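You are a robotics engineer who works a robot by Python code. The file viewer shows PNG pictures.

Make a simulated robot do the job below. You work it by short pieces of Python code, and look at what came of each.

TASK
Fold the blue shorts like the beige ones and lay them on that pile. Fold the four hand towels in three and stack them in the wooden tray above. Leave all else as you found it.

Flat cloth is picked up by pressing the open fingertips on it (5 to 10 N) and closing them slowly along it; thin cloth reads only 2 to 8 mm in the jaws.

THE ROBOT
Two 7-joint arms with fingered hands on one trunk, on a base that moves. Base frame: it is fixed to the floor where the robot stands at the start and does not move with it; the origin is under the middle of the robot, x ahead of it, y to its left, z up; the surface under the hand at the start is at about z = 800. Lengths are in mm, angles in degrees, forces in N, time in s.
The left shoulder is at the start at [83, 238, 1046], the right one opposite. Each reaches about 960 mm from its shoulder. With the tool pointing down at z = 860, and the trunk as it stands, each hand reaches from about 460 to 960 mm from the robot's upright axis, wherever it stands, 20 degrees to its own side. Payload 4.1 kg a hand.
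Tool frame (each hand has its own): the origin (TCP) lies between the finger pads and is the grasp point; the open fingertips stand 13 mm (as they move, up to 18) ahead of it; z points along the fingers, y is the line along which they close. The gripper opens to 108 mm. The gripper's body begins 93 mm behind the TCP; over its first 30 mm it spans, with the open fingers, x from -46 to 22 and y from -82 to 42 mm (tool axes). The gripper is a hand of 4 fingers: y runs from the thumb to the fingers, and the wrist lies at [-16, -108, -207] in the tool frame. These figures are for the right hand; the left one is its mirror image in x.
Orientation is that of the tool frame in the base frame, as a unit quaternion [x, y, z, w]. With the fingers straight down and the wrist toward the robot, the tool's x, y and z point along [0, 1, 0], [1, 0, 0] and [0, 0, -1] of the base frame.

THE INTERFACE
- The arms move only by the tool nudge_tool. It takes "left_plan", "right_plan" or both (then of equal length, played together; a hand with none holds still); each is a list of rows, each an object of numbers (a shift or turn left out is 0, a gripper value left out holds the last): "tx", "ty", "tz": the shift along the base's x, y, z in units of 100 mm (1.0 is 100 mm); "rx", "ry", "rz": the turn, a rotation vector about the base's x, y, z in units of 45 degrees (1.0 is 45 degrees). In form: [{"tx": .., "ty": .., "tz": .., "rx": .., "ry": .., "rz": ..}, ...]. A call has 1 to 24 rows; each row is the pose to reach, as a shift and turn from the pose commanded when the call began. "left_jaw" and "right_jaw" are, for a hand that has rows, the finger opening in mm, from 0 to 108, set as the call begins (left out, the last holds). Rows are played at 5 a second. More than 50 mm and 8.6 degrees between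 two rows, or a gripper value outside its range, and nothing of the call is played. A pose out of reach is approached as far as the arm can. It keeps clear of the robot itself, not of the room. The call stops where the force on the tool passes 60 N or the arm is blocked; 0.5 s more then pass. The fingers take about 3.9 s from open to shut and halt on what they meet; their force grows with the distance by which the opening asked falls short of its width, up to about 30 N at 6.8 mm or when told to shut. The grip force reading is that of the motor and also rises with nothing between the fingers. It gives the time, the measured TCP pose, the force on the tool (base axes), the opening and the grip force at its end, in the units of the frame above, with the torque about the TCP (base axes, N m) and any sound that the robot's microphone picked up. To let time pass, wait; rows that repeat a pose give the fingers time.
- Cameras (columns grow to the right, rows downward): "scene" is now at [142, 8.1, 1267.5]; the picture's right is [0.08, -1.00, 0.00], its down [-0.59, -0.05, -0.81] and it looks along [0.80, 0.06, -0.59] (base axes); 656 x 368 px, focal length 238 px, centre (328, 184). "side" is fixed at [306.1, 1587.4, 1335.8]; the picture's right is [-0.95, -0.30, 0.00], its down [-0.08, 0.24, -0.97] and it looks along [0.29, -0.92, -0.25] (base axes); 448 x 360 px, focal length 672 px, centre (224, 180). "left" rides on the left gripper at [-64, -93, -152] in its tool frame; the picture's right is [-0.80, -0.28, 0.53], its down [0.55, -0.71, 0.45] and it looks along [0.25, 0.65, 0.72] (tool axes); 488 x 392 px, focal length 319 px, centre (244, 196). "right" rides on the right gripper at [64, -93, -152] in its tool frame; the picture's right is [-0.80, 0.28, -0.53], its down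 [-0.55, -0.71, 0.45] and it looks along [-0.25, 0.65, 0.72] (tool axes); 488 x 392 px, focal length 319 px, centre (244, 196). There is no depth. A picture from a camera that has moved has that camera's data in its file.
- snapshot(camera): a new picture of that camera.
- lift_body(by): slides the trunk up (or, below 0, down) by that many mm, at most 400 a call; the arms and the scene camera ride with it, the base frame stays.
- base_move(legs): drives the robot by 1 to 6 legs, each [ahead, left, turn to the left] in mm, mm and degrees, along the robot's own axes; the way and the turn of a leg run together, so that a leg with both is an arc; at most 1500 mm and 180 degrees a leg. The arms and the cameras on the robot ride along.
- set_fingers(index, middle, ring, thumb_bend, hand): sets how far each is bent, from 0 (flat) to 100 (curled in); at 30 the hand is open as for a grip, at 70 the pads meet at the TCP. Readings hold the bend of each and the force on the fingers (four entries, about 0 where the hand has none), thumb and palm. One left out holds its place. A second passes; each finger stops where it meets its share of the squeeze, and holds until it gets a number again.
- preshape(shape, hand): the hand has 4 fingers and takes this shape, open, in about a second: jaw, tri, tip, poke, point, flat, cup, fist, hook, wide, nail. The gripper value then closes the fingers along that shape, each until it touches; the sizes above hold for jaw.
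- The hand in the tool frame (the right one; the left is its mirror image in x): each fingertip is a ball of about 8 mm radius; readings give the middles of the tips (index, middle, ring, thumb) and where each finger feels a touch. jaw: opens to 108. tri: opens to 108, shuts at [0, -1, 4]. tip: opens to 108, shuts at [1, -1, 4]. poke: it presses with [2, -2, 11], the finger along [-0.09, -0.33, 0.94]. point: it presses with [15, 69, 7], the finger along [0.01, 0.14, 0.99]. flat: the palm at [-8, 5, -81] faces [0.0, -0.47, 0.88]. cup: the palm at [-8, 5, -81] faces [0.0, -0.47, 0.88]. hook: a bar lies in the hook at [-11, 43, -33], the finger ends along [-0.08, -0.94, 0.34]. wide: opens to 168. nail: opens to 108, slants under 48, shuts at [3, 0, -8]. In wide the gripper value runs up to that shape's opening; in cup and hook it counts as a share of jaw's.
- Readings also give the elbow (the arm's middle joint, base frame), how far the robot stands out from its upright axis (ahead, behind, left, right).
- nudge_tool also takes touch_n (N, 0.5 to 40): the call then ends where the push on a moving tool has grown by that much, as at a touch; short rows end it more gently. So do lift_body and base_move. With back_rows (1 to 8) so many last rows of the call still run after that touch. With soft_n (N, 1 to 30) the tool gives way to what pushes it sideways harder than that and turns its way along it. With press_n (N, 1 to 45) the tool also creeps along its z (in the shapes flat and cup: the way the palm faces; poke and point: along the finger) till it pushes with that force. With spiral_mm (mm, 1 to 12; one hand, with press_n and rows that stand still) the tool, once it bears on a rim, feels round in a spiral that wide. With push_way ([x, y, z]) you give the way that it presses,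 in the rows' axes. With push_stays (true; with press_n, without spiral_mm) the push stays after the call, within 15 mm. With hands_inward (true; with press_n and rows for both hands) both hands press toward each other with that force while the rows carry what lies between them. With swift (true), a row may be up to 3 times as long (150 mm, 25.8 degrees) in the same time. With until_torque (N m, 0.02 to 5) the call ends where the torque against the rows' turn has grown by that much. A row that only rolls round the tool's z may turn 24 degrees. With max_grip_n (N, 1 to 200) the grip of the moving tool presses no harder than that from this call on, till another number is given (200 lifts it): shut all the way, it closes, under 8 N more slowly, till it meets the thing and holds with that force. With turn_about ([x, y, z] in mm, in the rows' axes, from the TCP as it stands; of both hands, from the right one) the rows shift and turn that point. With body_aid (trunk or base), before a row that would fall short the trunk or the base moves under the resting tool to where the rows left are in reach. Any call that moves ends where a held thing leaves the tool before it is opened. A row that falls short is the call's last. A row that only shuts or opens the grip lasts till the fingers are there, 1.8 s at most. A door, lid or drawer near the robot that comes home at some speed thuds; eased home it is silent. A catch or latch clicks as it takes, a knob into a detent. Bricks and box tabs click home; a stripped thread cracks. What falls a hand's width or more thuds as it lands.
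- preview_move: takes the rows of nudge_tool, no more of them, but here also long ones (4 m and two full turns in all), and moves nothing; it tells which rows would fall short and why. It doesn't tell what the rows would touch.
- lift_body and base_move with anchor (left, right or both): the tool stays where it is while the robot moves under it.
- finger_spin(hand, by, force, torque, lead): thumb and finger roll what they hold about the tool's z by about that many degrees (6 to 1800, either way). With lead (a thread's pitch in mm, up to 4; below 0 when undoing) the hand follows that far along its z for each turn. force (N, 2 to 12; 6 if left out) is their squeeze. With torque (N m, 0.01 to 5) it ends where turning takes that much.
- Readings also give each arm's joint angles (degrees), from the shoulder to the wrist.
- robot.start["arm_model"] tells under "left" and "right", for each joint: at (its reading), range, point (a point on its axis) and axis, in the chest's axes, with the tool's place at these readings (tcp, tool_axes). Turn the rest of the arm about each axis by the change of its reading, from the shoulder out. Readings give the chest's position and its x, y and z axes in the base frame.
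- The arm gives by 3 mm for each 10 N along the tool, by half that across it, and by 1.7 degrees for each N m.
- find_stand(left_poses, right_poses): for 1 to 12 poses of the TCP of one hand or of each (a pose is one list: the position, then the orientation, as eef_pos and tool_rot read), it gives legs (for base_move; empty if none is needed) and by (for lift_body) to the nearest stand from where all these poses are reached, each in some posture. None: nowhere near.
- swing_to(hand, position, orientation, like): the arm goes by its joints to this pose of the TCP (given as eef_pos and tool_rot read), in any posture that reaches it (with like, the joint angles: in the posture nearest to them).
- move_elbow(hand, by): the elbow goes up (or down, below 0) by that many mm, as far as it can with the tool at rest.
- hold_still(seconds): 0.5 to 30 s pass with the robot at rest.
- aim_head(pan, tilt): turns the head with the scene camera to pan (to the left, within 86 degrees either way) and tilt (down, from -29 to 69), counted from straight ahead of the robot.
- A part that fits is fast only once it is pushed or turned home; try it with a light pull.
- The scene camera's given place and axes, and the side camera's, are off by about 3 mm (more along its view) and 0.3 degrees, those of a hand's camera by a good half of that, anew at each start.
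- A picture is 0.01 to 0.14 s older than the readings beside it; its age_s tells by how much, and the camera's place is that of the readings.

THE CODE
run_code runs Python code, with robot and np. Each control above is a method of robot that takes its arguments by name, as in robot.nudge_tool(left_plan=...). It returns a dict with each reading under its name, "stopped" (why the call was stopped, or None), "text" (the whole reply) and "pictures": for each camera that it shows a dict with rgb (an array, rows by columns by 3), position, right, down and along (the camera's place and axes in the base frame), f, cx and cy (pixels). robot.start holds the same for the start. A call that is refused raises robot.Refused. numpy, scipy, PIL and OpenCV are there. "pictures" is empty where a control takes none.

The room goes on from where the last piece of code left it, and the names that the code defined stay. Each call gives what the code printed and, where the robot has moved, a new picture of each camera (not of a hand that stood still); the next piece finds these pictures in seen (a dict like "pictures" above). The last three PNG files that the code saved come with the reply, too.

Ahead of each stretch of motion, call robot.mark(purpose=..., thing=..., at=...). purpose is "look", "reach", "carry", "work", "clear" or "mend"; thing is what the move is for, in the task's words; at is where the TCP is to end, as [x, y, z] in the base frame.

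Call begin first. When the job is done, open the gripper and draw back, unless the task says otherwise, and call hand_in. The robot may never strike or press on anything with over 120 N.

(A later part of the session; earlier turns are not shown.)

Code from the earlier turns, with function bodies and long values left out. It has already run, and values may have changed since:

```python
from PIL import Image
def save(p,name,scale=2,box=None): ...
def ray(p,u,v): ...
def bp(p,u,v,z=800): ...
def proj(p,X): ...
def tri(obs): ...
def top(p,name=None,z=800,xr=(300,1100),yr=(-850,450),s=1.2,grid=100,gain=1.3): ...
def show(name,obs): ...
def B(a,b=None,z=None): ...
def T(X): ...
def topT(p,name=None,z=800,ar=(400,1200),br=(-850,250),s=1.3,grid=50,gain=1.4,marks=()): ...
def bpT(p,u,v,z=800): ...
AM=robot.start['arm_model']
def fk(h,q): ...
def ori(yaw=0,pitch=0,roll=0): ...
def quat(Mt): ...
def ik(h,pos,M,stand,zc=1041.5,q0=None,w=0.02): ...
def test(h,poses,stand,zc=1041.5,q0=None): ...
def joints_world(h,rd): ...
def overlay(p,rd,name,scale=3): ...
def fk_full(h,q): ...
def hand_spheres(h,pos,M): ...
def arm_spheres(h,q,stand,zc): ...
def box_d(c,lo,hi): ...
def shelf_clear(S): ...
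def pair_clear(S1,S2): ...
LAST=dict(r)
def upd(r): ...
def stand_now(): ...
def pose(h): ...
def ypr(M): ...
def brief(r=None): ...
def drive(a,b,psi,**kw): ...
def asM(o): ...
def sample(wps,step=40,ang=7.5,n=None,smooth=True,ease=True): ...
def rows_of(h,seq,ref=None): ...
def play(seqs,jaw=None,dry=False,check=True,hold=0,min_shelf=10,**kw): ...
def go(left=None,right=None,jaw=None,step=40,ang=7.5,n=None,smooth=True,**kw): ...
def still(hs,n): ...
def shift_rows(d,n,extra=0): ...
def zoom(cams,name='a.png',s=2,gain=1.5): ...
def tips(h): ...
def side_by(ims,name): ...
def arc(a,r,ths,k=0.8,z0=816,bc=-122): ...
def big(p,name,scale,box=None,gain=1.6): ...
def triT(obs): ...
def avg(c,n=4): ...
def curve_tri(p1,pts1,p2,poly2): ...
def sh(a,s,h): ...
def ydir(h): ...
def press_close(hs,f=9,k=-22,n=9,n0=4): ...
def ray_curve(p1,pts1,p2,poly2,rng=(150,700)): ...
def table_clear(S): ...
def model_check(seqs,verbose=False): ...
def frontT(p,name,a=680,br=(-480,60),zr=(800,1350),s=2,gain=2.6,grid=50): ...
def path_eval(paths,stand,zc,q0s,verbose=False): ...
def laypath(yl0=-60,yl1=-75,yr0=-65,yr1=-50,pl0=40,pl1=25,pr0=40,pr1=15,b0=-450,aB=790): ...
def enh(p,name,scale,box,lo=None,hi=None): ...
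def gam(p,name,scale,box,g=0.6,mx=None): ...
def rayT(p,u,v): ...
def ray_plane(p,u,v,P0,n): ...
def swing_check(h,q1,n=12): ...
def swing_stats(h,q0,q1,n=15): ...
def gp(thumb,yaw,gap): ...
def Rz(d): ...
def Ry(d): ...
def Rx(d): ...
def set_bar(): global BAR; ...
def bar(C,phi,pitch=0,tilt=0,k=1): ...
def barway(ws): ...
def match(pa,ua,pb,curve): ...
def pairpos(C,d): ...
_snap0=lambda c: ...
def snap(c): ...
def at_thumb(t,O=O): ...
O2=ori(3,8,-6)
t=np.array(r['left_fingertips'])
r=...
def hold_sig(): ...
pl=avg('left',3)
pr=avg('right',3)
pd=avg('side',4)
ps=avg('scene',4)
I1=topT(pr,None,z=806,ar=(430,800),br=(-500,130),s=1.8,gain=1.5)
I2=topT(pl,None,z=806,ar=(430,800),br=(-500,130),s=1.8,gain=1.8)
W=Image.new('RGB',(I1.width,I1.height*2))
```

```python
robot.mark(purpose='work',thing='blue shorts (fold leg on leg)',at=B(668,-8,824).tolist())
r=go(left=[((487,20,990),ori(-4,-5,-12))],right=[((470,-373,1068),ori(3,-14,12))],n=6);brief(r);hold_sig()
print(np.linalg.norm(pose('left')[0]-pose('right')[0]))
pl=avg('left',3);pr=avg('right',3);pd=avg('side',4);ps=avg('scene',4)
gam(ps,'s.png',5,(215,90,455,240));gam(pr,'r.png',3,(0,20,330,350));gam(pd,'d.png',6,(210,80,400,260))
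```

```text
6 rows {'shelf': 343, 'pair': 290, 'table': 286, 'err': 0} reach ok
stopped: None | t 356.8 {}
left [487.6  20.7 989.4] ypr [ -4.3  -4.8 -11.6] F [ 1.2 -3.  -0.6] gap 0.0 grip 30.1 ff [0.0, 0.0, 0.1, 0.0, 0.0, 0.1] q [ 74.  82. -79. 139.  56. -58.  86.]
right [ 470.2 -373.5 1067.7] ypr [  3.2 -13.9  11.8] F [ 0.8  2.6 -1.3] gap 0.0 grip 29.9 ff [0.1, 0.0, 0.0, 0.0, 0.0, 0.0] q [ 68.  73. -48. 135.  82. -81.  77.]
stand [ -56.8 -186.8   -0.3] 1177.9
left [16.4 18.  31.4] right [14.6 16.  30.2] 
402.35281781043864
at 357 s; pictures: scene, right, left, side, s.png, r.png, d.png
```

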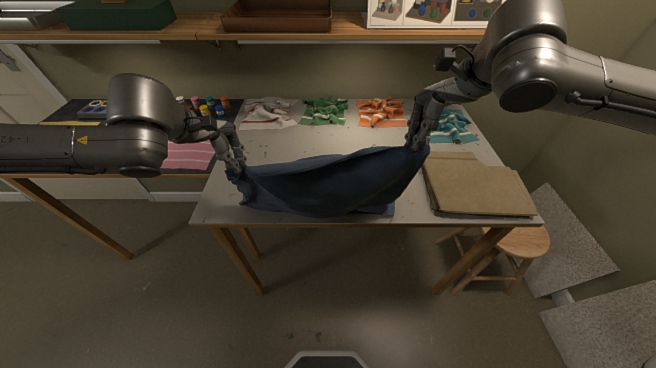

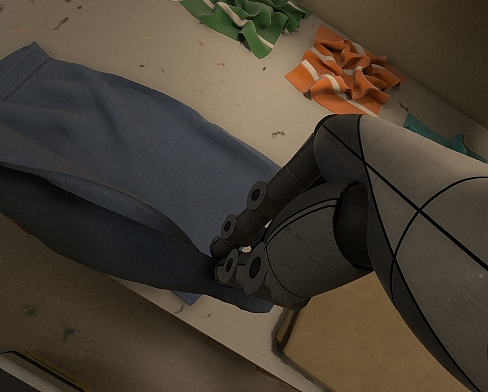

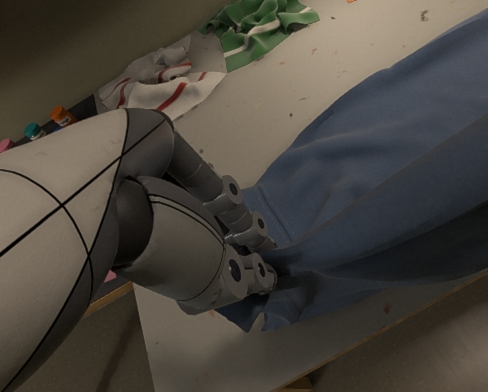

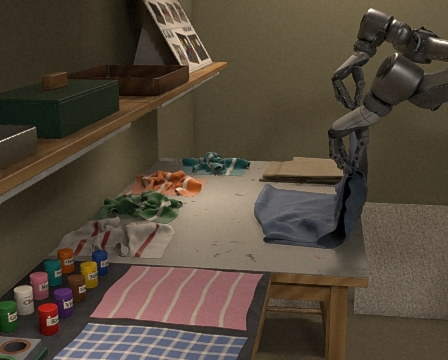

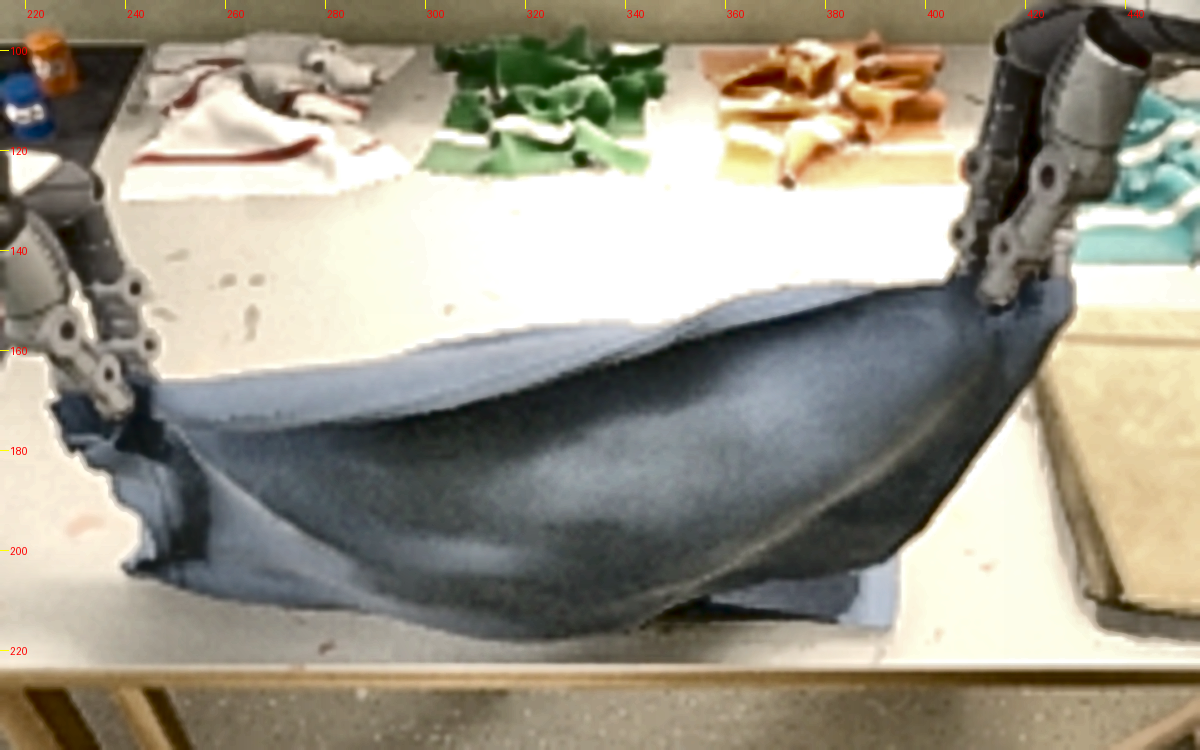

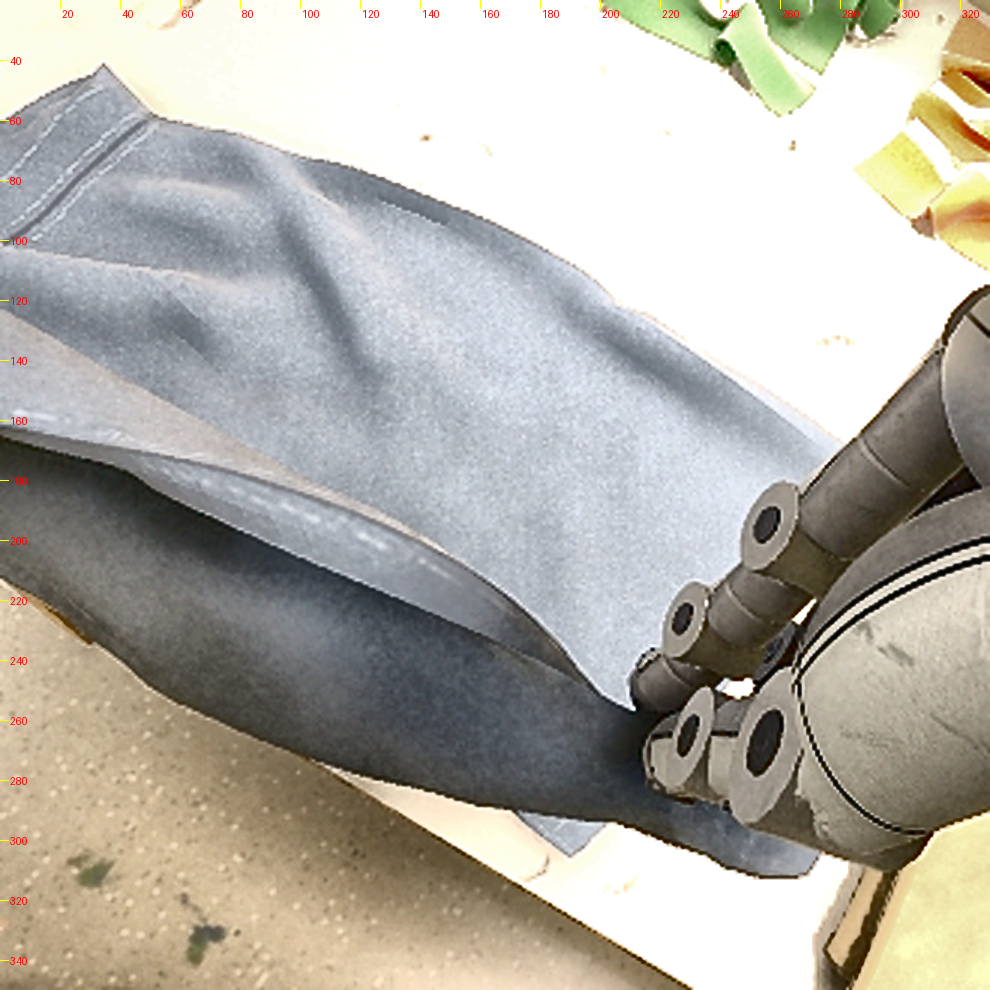

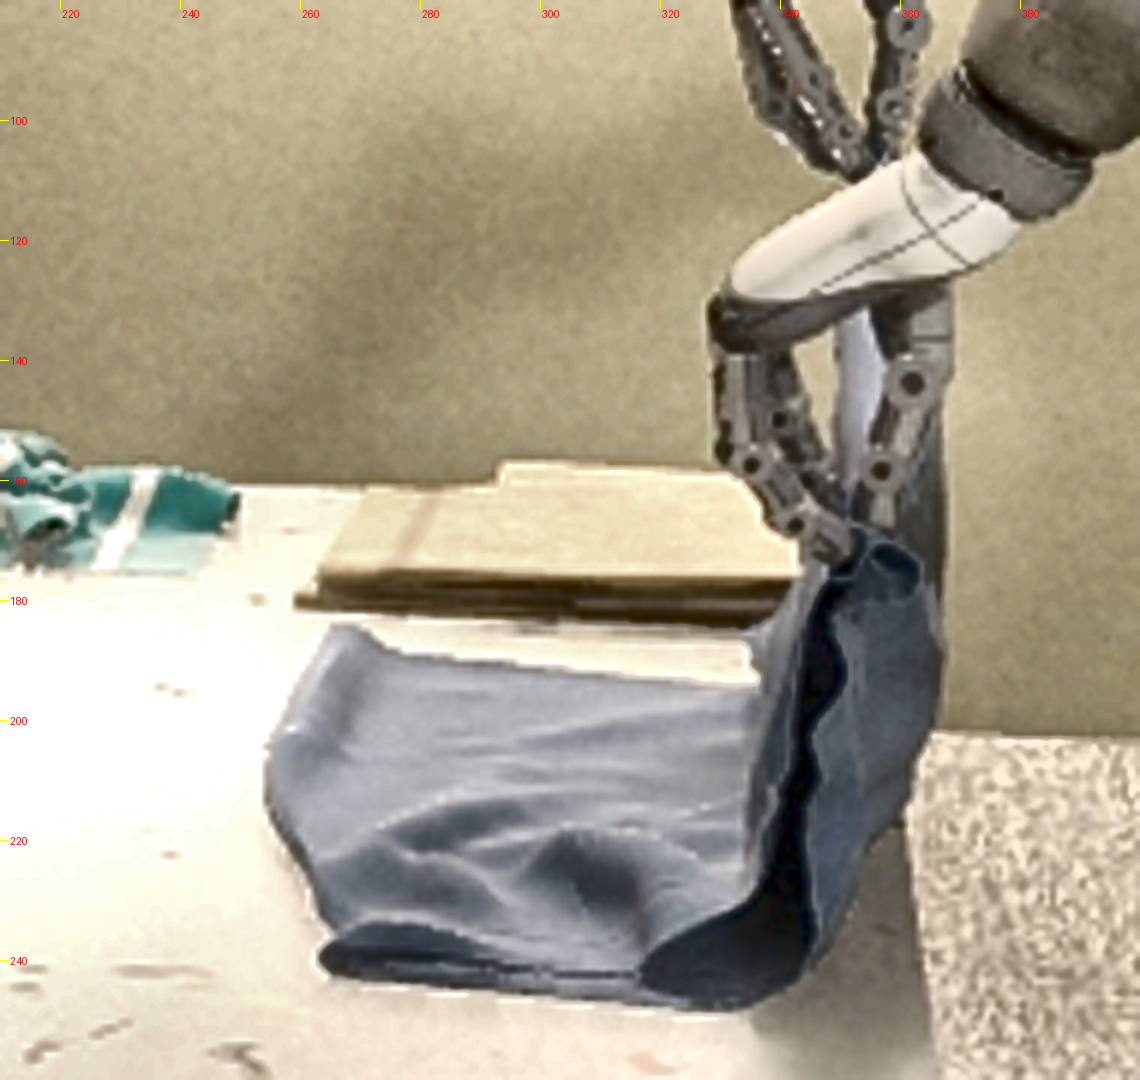

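```python
L=[((535,16,950),ori(2,-10,-10)),((597,7,892),ori(6,-16,-8)),((645,-1,850),ori(8,-21,-6))]
Rr=[((540,-388,1000),ori(5,-17,10)),((622,-398,920),ori(5,-20,8)),((686,-404,858),ori(4,-22,6))]
print([round(np.linalg.norm(np.array(a[0])-b[0])) for a,b in zip(L,Rr)])
r=go(left=L,right=Rr,n=14);brief(r);hold_sig()
pl=avg('left',3);pr=avg('right',3);pd=avg('side',4);ps=avg('scene',4)
gam(ps,'s.png',5,(215,110,455,240));
I1=gam(pl,None,1.6,(0,0,488,392));I2=gam(pr,None,1.6,(0,0,488,392));W=Image.new('RGB',(I1.width*2,I1.height));W.paste(I1,(0,0));W.paste(I2,(I1.width,0));W.save('r.png')
gam(pd,'d.png',6,(210,130,400,260))
```

```text
[407, 407, 405]
14 rows {'shelf': 172, 'pair': 262, 'table': 156, 'err': 0} reach ok
stopped: None | t 360.6 {}
left [644.4  -1.2 850.4] ypr [  8.2 -20.9  -6.2] F [ 2.1 -0.9 -1.6] gap 0.0 grip 30.0 ff [0.1, 0.0, 0.0, 0.0, 0.0, 0.0] q [ 75.  52. -85.  94.  72. -61.  72.]
right [ 685.1 -403.6  858.9] ypr [  3.9 -22.2   6. ] F [-1.1  1.6 -0.6] gap 0.0 grip 30.2 ff [0.0, 0.0, 0.0, 0.1, 0.0, 0.0] q [ 66.  44. -64.  78.  73. -72.  42.]
stand [ -56.8 -186.8   -0.3] 1177.6
left [16.4 18.  31.4] right [14.6 16.  30.2]
at 361 s; pictures: scene, right, left, side, s.png, r.png, d.png
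```

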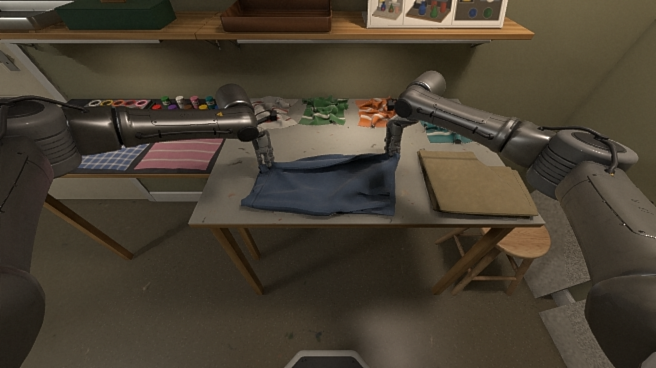

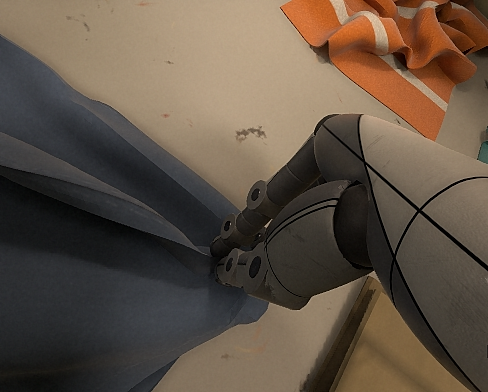

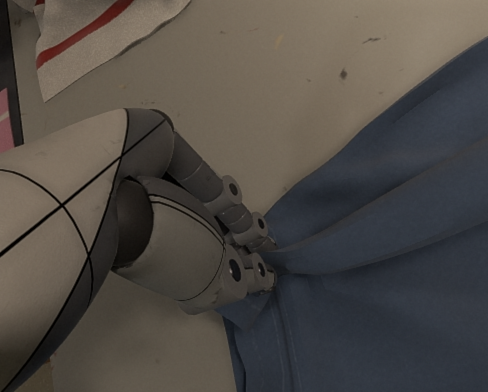

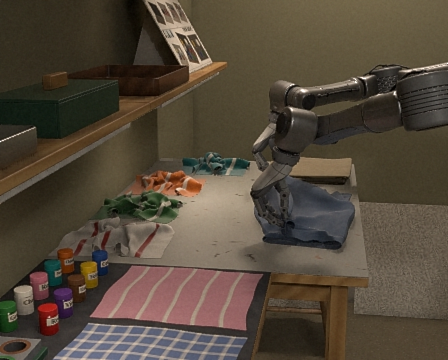

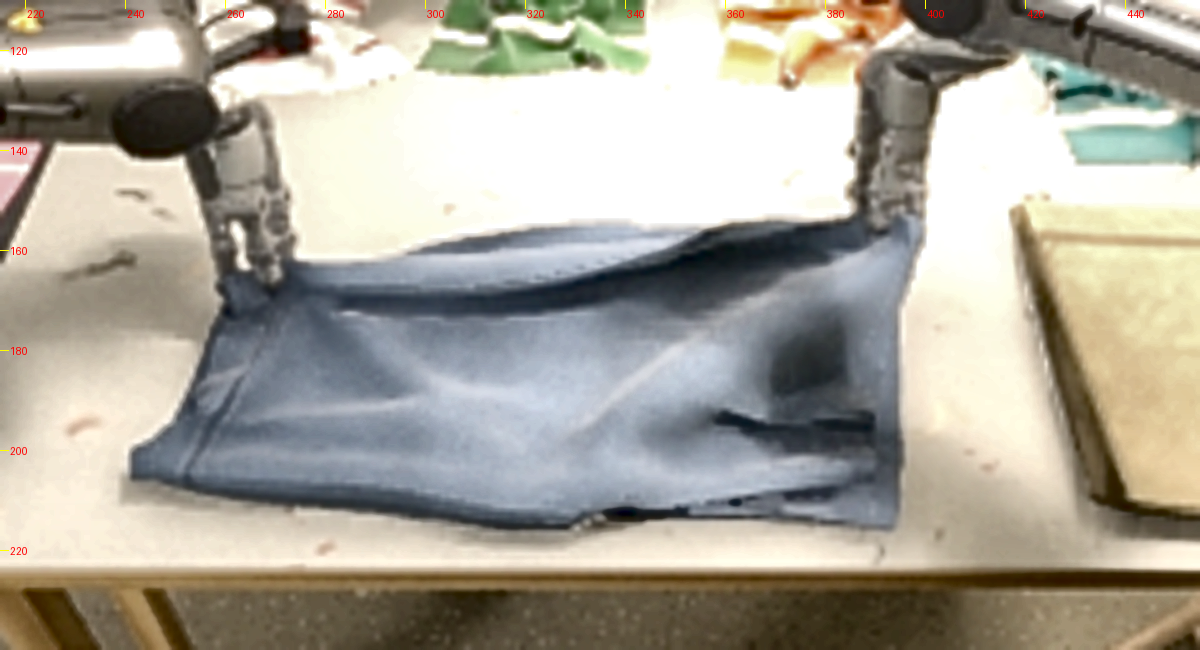

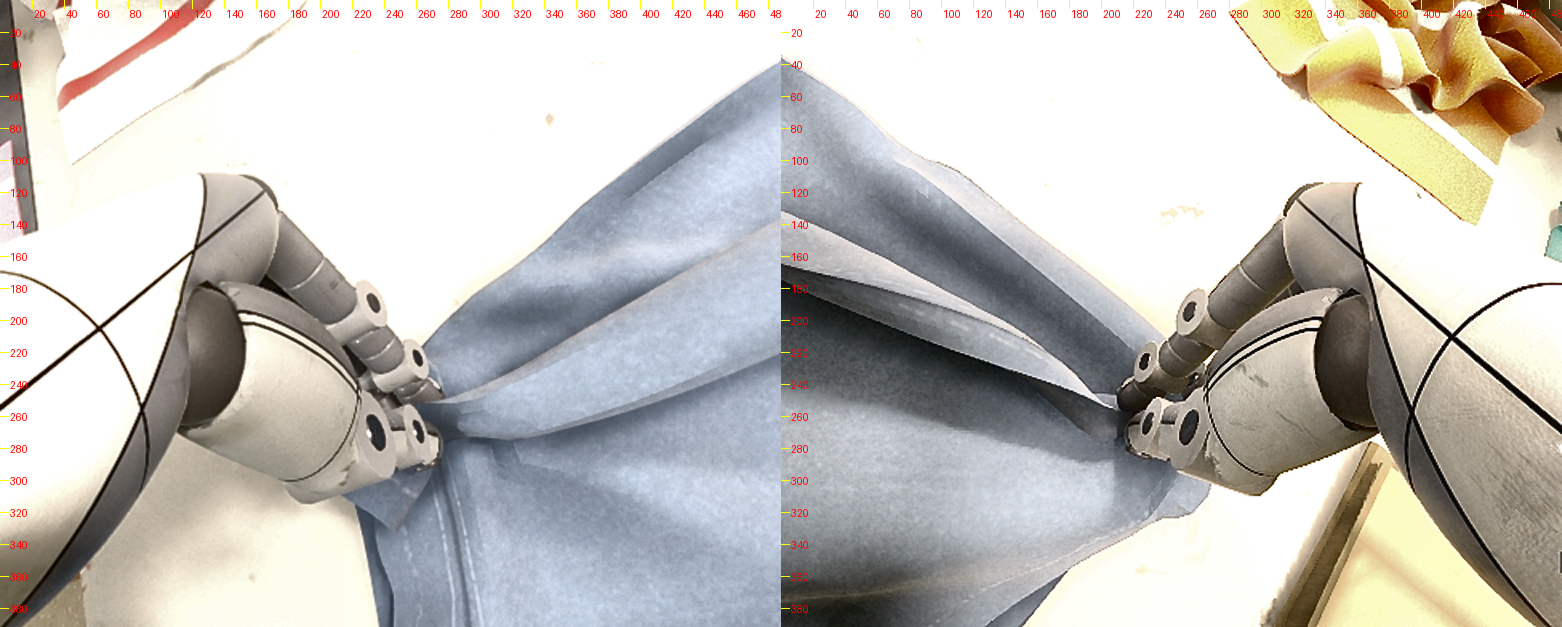

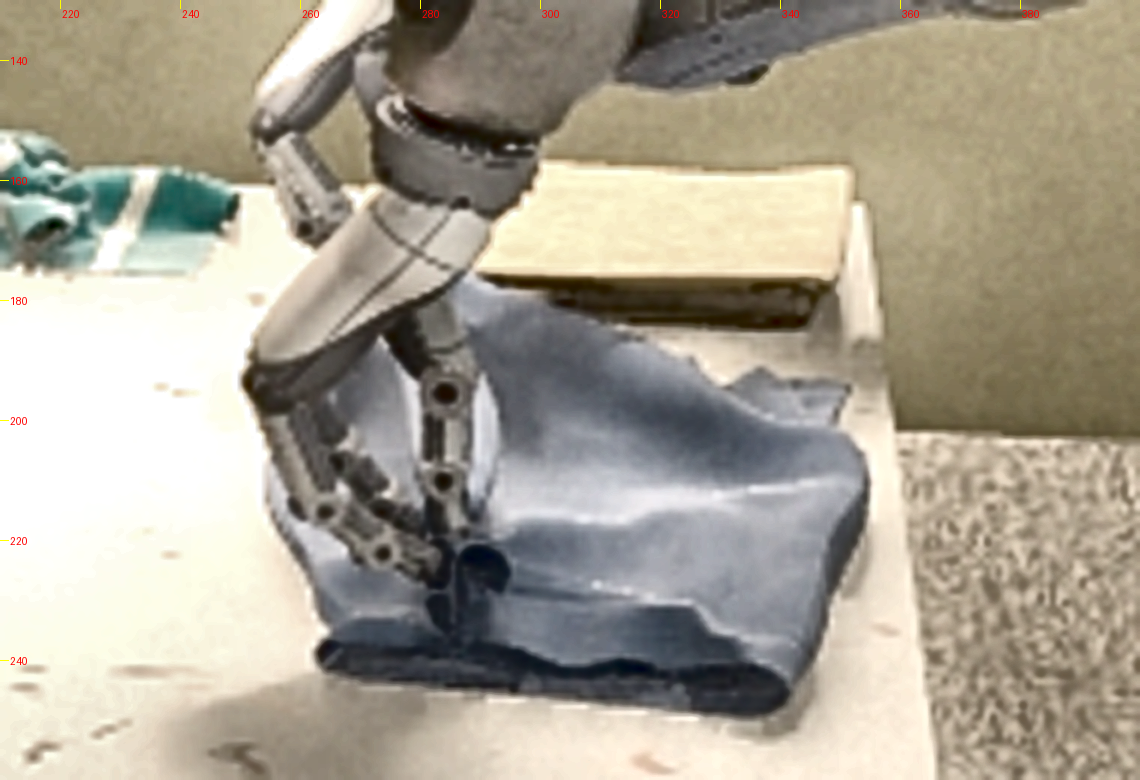

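```python
r=go(left=[((657,-2,829),ori(8,-32,-4))],right=[((712,-406,830),ori(3,-32,4))],n=5);brief(r)
robot.mark(purpose='clear',thing='blue shorts',at=B(712,0,890).tolist())
r=go(left=[((668,0,828),ori(8,-30,-4))],right=[((723,-406,829),ori(3,-30,4))],n=6,jaw=26,check=False)
r=go(left=[((692,3,826),ori(8,-18,-3)),((714,5,828),ori(8,-12,-3)),((722,6,880),ori(8,-8,-3))],
     right=[((746,-406,828),ori(3,-18,3)),((768,-406,830),ori(3,-12,3)),((772,-406,885),ori(3,-8,3))],n=10);brief(r)
pl=avg('left',3);pr=avg('right',3);pd=avg('side',4);ps=avg('scene',4)
gam(ps,'s.png',5,(215,110,455,240));
I1=gam(pl,None,1.6,(0,0,488,392));I2=gam(pr,None,1.6,(0,0,488,392));W=Image.new('RGB',(I1.width*2,I1.height));W.paste(I1,(0,0));W.paste(I2,(I1.width,0));W.save('r.png')
gam(pd,'d.png',6,(210,130,400,260))
```

```text
5 rows {'shelf': 116, 'pair': 254, 'table': 134, 'err': 0} reach ok
stopped: None | t 362.5 {}
left [656.8  -2.6 829.7] ypr [  8.2 -32.3  -4.1] F [ 2.4 -0.4 -2.6] gap 0.0 grip 29.6 ff [0.0, 0.0, 0.0, 0.0, 0.0, 0.1] q [ 77.  44. -85.  77.  88. -67.  57.]
right [ 712.9 -406.4  829.8] ypr [  3.  -31.8   4. ] F [-1.8  2.  -1.1] gap 0.0 grip 30.1 ff [0.0, 0.0, 0.0, 0.1, 0.1, 0.1] q [ 72.  31. -66.  49.  80. -77.  27.]
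stand [ -56.8 -186.8   -0.3] 1177.9
10 rows {'shelf': 127, 'pair': 248, 'table': 133, 'err': 0} reach ok
stopped: None | t 368.5 {}
left [721.6   5.4 879.8] ypr [ 8.1 -7.7 -3. ] F [ 0.9  0.3 -0.7] gap 24.6 grip 0.1 ff [0.1, 0.0, 0.1, 0.0, 0.0, 0.2] q [ 78.  49. -88.  87.  61. -57.  76.]
right [ 771.8 -405.3  885.6] ypr [ 3.2 -8.   3. ] F [-0.9  0.5 -1.1] gap 27.9 grip 0.1 ff [0.1, 0.0, 0.0, 0.1, 0.1, 0.0] q [ 70.  40. -66.  68.  63. -61.  42.]
stand [ -56.8 -186.8   -0.3] 1177.3
at 369 s; pictures: scene, right, left, side, s.png, r.png, d.png
```

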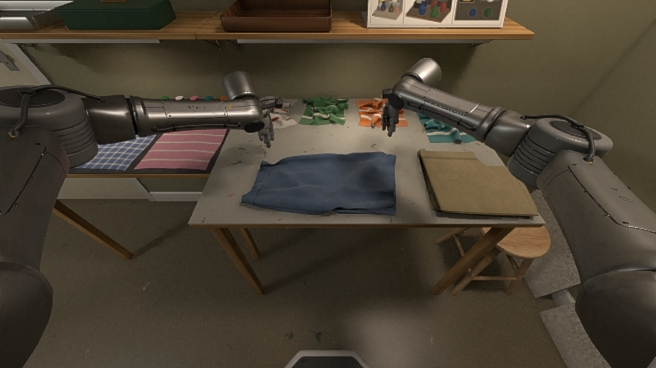

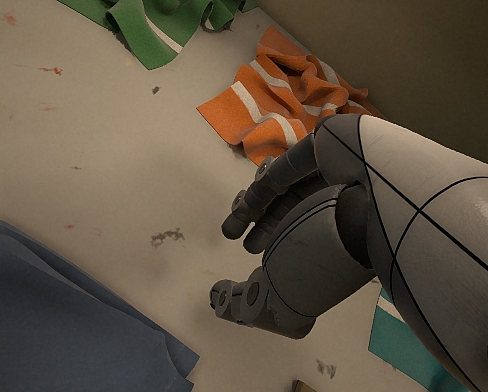

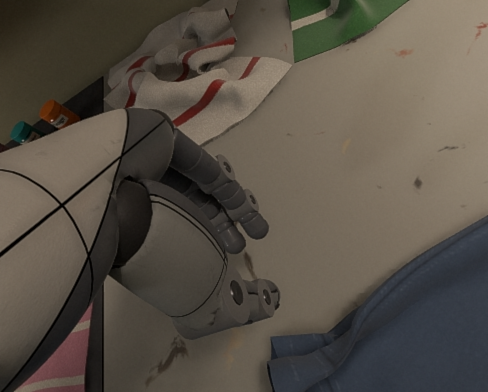

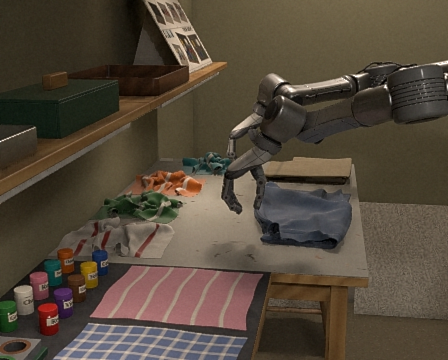

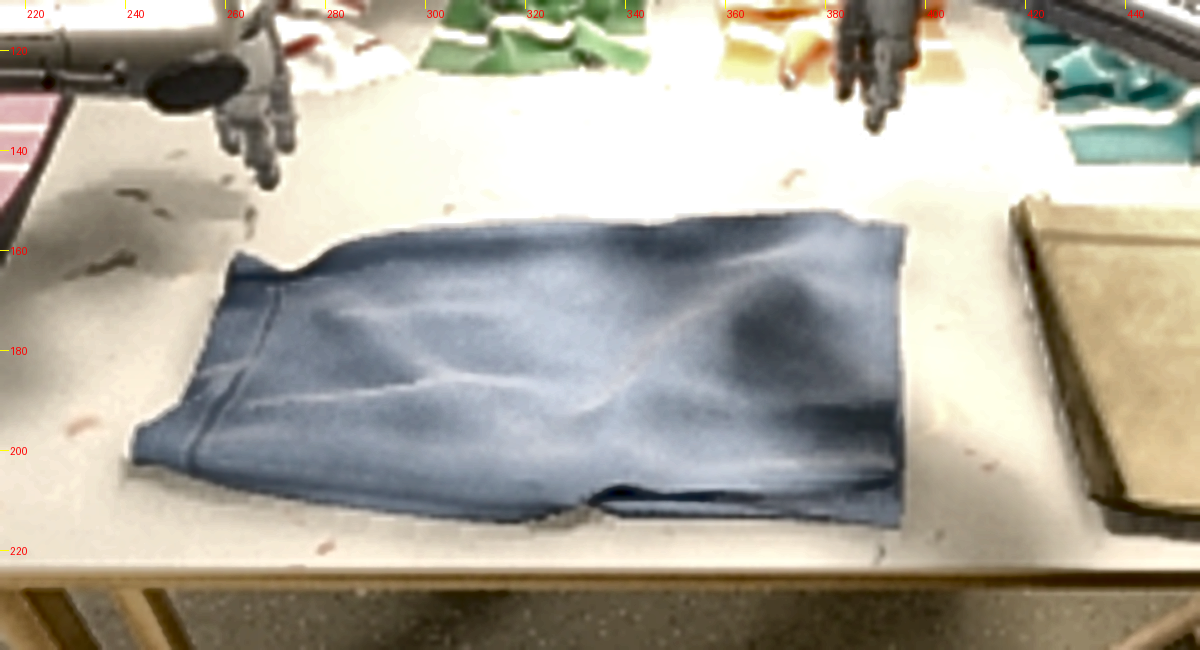

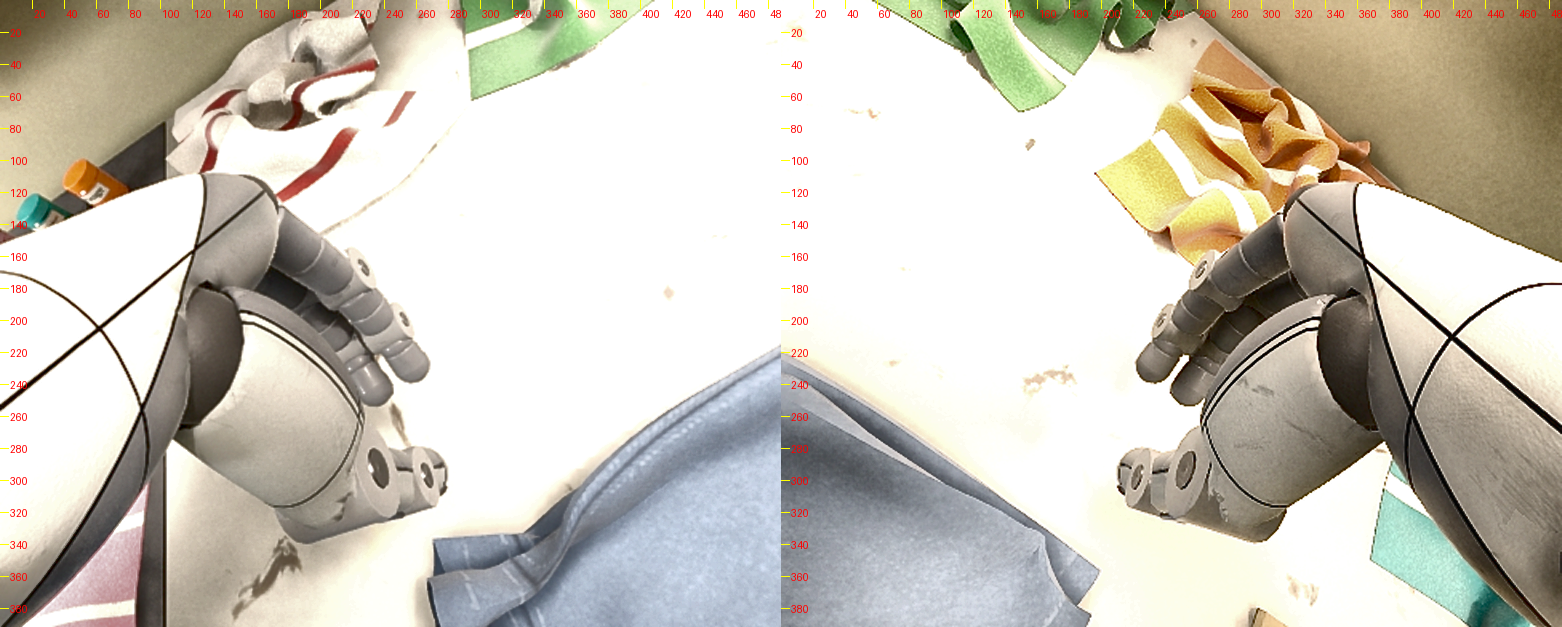

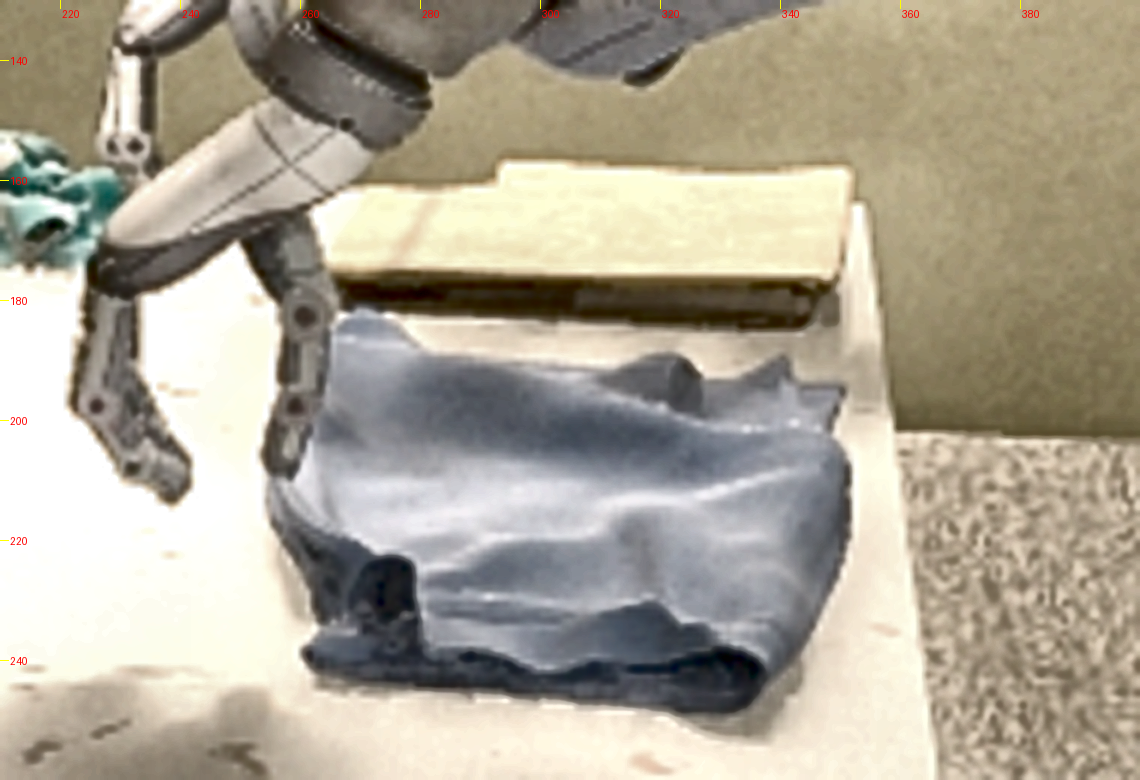

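```python
ps=avg('scene',10)
topT(ps,'t1.png',z=815,ar=(420,800),br=(-500,130),s=2.2,gain=2.2)
topT(ps,'t2.png',z=828,ar=(420,900),br=(-900,-400),s=2.2,gain=1.6)
gam(ps,'s.png',12,(300,195,400,225))
```

```text
at 369 s; pictures: t1.png, t2.png, s.png
```

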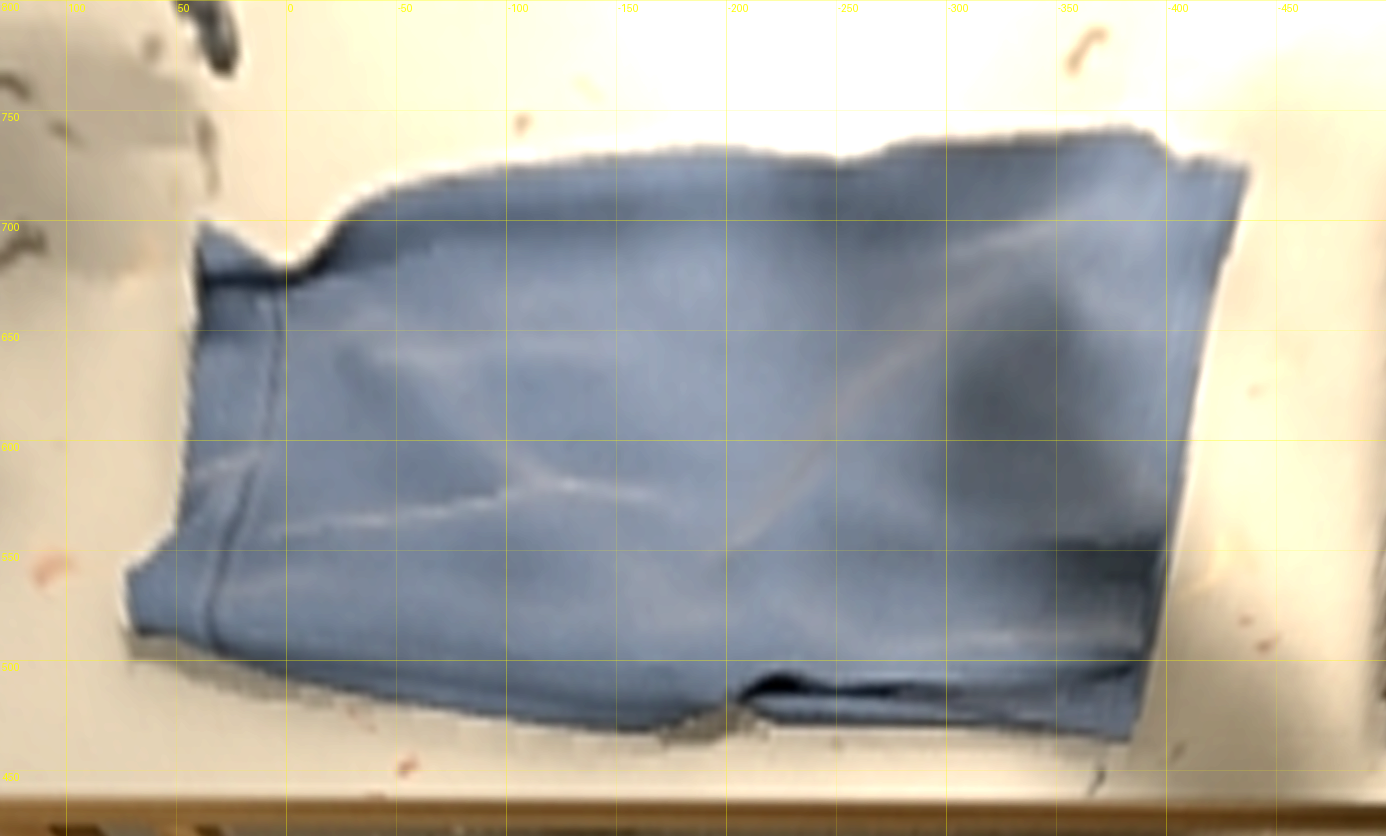

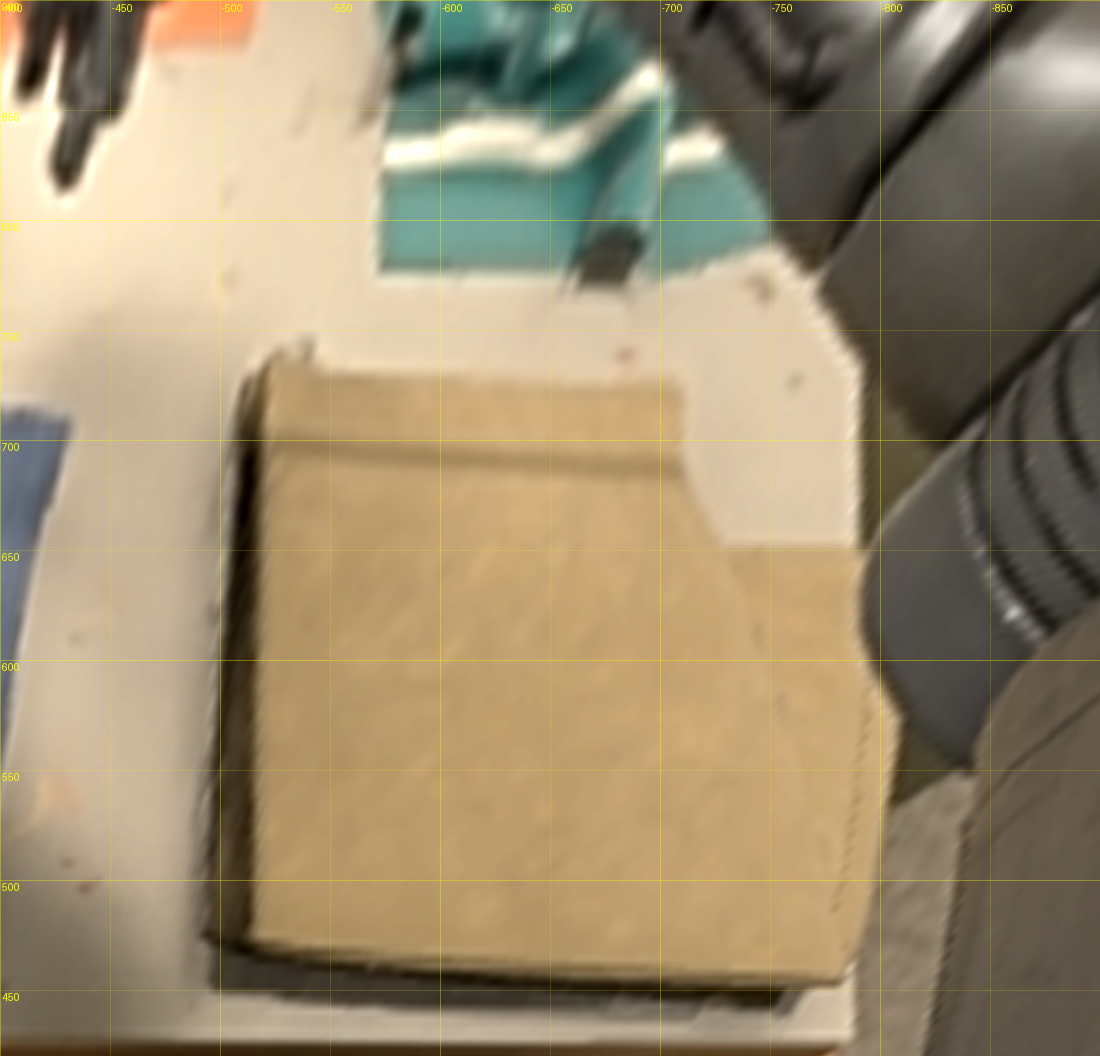

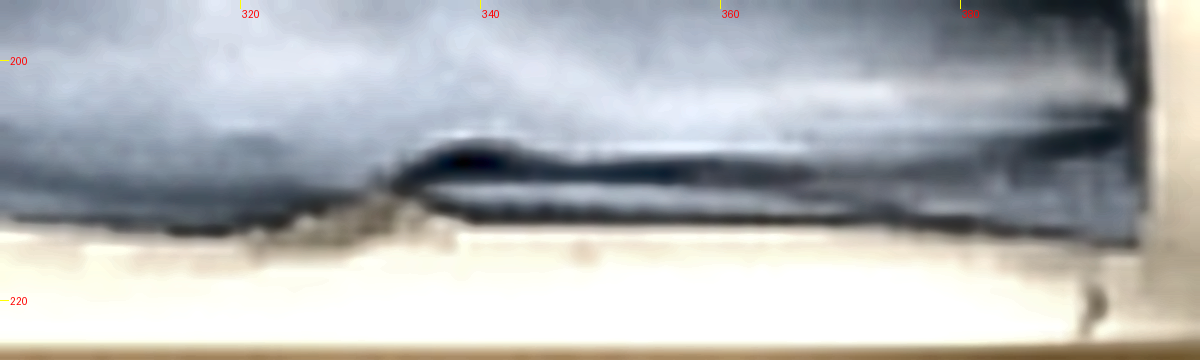

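```python
print(AM['left']['range'],AM['right']['range'])
def barpose(C,phi,pitch,half,roll=4):
    x=np.array([-np.sin(np.radians(phi)),np.cos(np.radians(phi)),0]);C=np.array(C,float)
    return (C+half*x,(phi,pitch,-roll)),(C-half*x,(phi,pitch,roll))
half=95.5
keys=[((610,-222,880),80,0),((610,-222,818),80,0),((610,-222,950),80,0),((610,-240,1110),76,0),((650,-430,1130),40,0),((735,-650,1120),-2,0),((640,-648,990),-2,10),((540,-645,885),-2,25),((490,-643,850),-2,35)]
P={'left':[barpose(*k,half)[0] for k in keys],'right':[barpose(*k,half)[1] for k in keys]}
q0={h:LAST[h+'_joint angles'] for h in('left','right')}
import time;t0=time.time()
for st in [(-60,-450,10),(-40,-520,20),(0,-520,25),(-60,-560,25),(-80,-500,15),(20,-560,35)]:
    for zc in(1180,1250):
        print(st,zc,path_eval(P,st,zc,q0),round(time.time()-t0))
```

```text
[[-66.0, 170.0], [-23.0, 147.0], [-147.0, 147.0], [2.0, 144.0], [-164.0, 164.0], [-115.0, 115.0], [-172.0, 172.0]] [[-66.0, 170.0], [-23.0, 147.0], [-147.0, 147.0], [2.0, 144.0], [-164.0, 164.0], [-115.0, 115.0], [-172.0, 172.0]]
(-60, -450, 10) 1180 {'err': 11, 'jm': 3, 'body': 285, 'shelf': 107, 'pair': 23, 'table': 111} 1
(-60, -450, 10) 1250 {'err': 27, 'jm': 3, 'body': 285, 'shelf': 106, 'pair': 11, 'table': 111} 2
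(-40, -520, 20) 1180 {'err': 0, 'jm': 3, 'body': 262, 'shelf': 106, 'pair': 23, 'table': 111} 2
(-40, -520, 20) 1250 {'err': 6, 'jm': 3, 'body': 263, 'shelf': 106, 'pair': 23, 'table': 111} 3
(0, -520, 25) 1180 {'err': 20, 'jm': 3, 'body': 224, 'shelf': 106, 'pair': 23, 'table': 111} 4
(0, -520, 25) 1250 {'err': 0, 'jm': 3, 'body': 225, 'shelf': 106, 'pair': 23, 'table': 111} 4
(-60, -560, 25) 1180 {'err': 16, 'jm': 3, 'body': 286, 'shelf': 114, 'pair': 23, 'table': 111} 5
(-60, -560, 25) 1250 {'err': 19, 'jm': 5, 'body': 288, 'shelf': 114, 'pair': 19, 'table': 111} 6
(-80, -500, 15) 1180 {'err': 26, 'jm': 3, 'body': 177, 'shelf': 114, 'pair': -16, 'table': 111} 7
(-80, -500, 15) 1250 {'err': 42, 'jm': 3, 'body': 303, 'shelf': 113, 'pair': 2, 'table': 111} 7
(20, -560, 35) 1180 {'err': 41, 'jm': 3, 'body': 208, 'shelf': 106, 'pair': 23, 'table': 111} 8
(20, -560, 35) 1250 {'err': 0, 'jm': 3, 'body': 209, 'shelf': 106, 'pair': 23, 'table': 111} 9
at 369 s; pictures: none, as the robot has not moved
```

```python
def mk(keys,half=95.5): return {'left':[barpose(*k,half)[0] for k in keys],'right':[barpose(*k,half)[1] for k in keys]}
qn={'left':np.array([70,45,-85,95,30,-55,90.]),'right':np.array([70,45,-66,80,60,-55,50.])}
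P1=mk([((610,-222,880),80,0),((610,-222,818),80,0),((610,-222,950),80,0),((610,-222,1110),80,0)])
for st in [(20,-450,25),(40,-520,35),(60,-560,40),(60,-480,35),(80,-600,45),(100,-620,50),(0,-400,20)]:
    for zc in(1180,1260): print(st,zc,path_eval(P1,st,zc,qn))
print()
P2=mk([((735,-650,1120),-2,0),((640,-648,990),-2,10),((540,-645,885),-2,25),((490,-643,850),-2,40),((440,-643,860),-2,40)])
for st in [(-100,-640,0),(-160,-640,0),(-200,-640,0),(-140,-600,0),(-140,-600,10)]:
    for zc in(1100,1180,1260): print(st,zc,path_eval(P2,st,zc,qn))
```

```text
(20, -450, 25) 1180 {'err': 0, 'jm': 3, 'body': 354, 'shelf': 120, 'pair': 35, 'table': 115}
(20, -450, 25) 1260 {'err': 0, 'jm': 3, 'body': 354, 'shelf': 120, 'pair': 35, 'table': 115}
(40, -520, 35) 1180 {'err': 0, 'jm': 3, 'body': 364, 'shelf': 120, 'pair': 35, 'table': 115}
(40, -520, 35) 1260 {'err': 0, 'jm': 3, 'body': 364, 'shelf': 120, 'pair': 35, 'table': 115}
(60, -560, 40) 1180 {'err': 0, 'jm': 3, 'body': 367, 'shelf': 120, 'pair': 35, 'table': 115}
(60, -560, 40) 1260 {'err': 0, 'jm': 3, 'body': 367, 'shelf': 120, 'pair': 35, 'table': 115}
(60, -480, 35) 1180 {'err': 0, 'jm': 3, 'body': 328, 'shelf': 120, 'pair': 35, 'table': 115}
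(60, -480, 35) 1260 {'err': 0, 'jm': 3, 'body': 328, 'shelf': 120, 'pair': 35, 'table': 115}
(80, -600, 45) 1180 {'err': 0, 'jm': 3, 'body': 375, 'shelf': 120, 'pair': 35, 'table': 115}
(80, -600, 45) 1260 {'err': 0, 'jm': 3, 'body': 375, 'shelf': 120, 'pair': 35, 'table': 115}
(100, -620, 50) 1180 {'err': 0, 'jm': 3, 'body': 373, 'shelf': 116, 'pair': 35, 'table': 115}
(100, -620, 50) 1260 {'err': 0, 'jm': 3, 'body': 373, 'shelf': 120, 'pair': 35, 'table': 115}
(0, -400, 20) 1180 {'err': 0, 'jm': 3, 'body': 359, 'shelf': 120, 'pair': 35, 'table': 115}
(0, -400, 20) 1260 {'err': 0, 'jm': 3, 'body': 359, 'shelf': 120, 'pair': 34, 'table': 115}

(-100, -640, 0) 1100 {'err': 0, 'jm': 9, 'body': 280, 'shelf': 106, 'pair': 21, 'table': 106}
(-100, -640, 0) 1180 {'err': 0, 'jm': 20, 'body': 280, 'shelf': 106, 'pair': 21, 'table': 106}
(-100, -640, 0) 1260 {'err': 0, 'jm': 30, 'body': 280, 'shelf': 106, 'pair': 21, 'table': 106}
(-160, -640, 0) 1100 {'err': 9, 'jm': 17, 'body': 337, 'shelf': 114, 'pair': 21, 'table': 106}
(-160, -640, 0) 1180 {'err': 0, 'jm': 28, 'body': 337, 'shelf': 106, 'pair': 21, 'table': 106}
(-160, -640, 0) 1260 {'err': 0, 'jm': 39, 'body': 337, 'shelf': 106, 'pair': 21, 'table': 106}
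(-200, -640, 0) 1100 {'err': 40, 'jm': 19, 'body': 375, 'shelf': 140, 'pair': 21, 'table': 106}
(-200, -640, 0) 1180 {'err': 27, 'jm': 19, 'body': 375, 'shelf': 130, 'pair': 21, 'table': 106}
(-200, -640, 0) 1260 {'err': 20, 'jm': 19, 'body': 375, 'shelf': 124, 'pair': 21, 'table': 106}
(-140, -600, 0) 1100 {'err': 0, 'jm': 13, 'body': 317, 'shelf': 107, 'pair': 21, 'table': 106}
(-140, -600, 0) 1180 {'err': 0, 'jm': 23, 'body': 317, 'shelf': 106, 'pair': 21, 'table': 106}
(-140, -600, 0) 1260 {'err': 0, 'jm': 35, 'body': 317, 'shelf': 106, 'pair': 21, 'table': 106}
(-140, -600, 10) 1100 {'err': 33, 'jm': 7, 'body': 317, 'shelf': 114, 'pair': 21, 'table': 106}
(-140, -600, 10) 1180 {'err': 20, 'jm': 17, 'body': 317, 'shelf': 114, 'pair': 21, 'table': 106}
(-140, -600, 10) 1260 {'err': 13, 'jm': 19, 'body': 317, 'shelf': 114, 'pair': 21, 'table': 106}
at 369 s; pictures: none, as the robot has not moved
```

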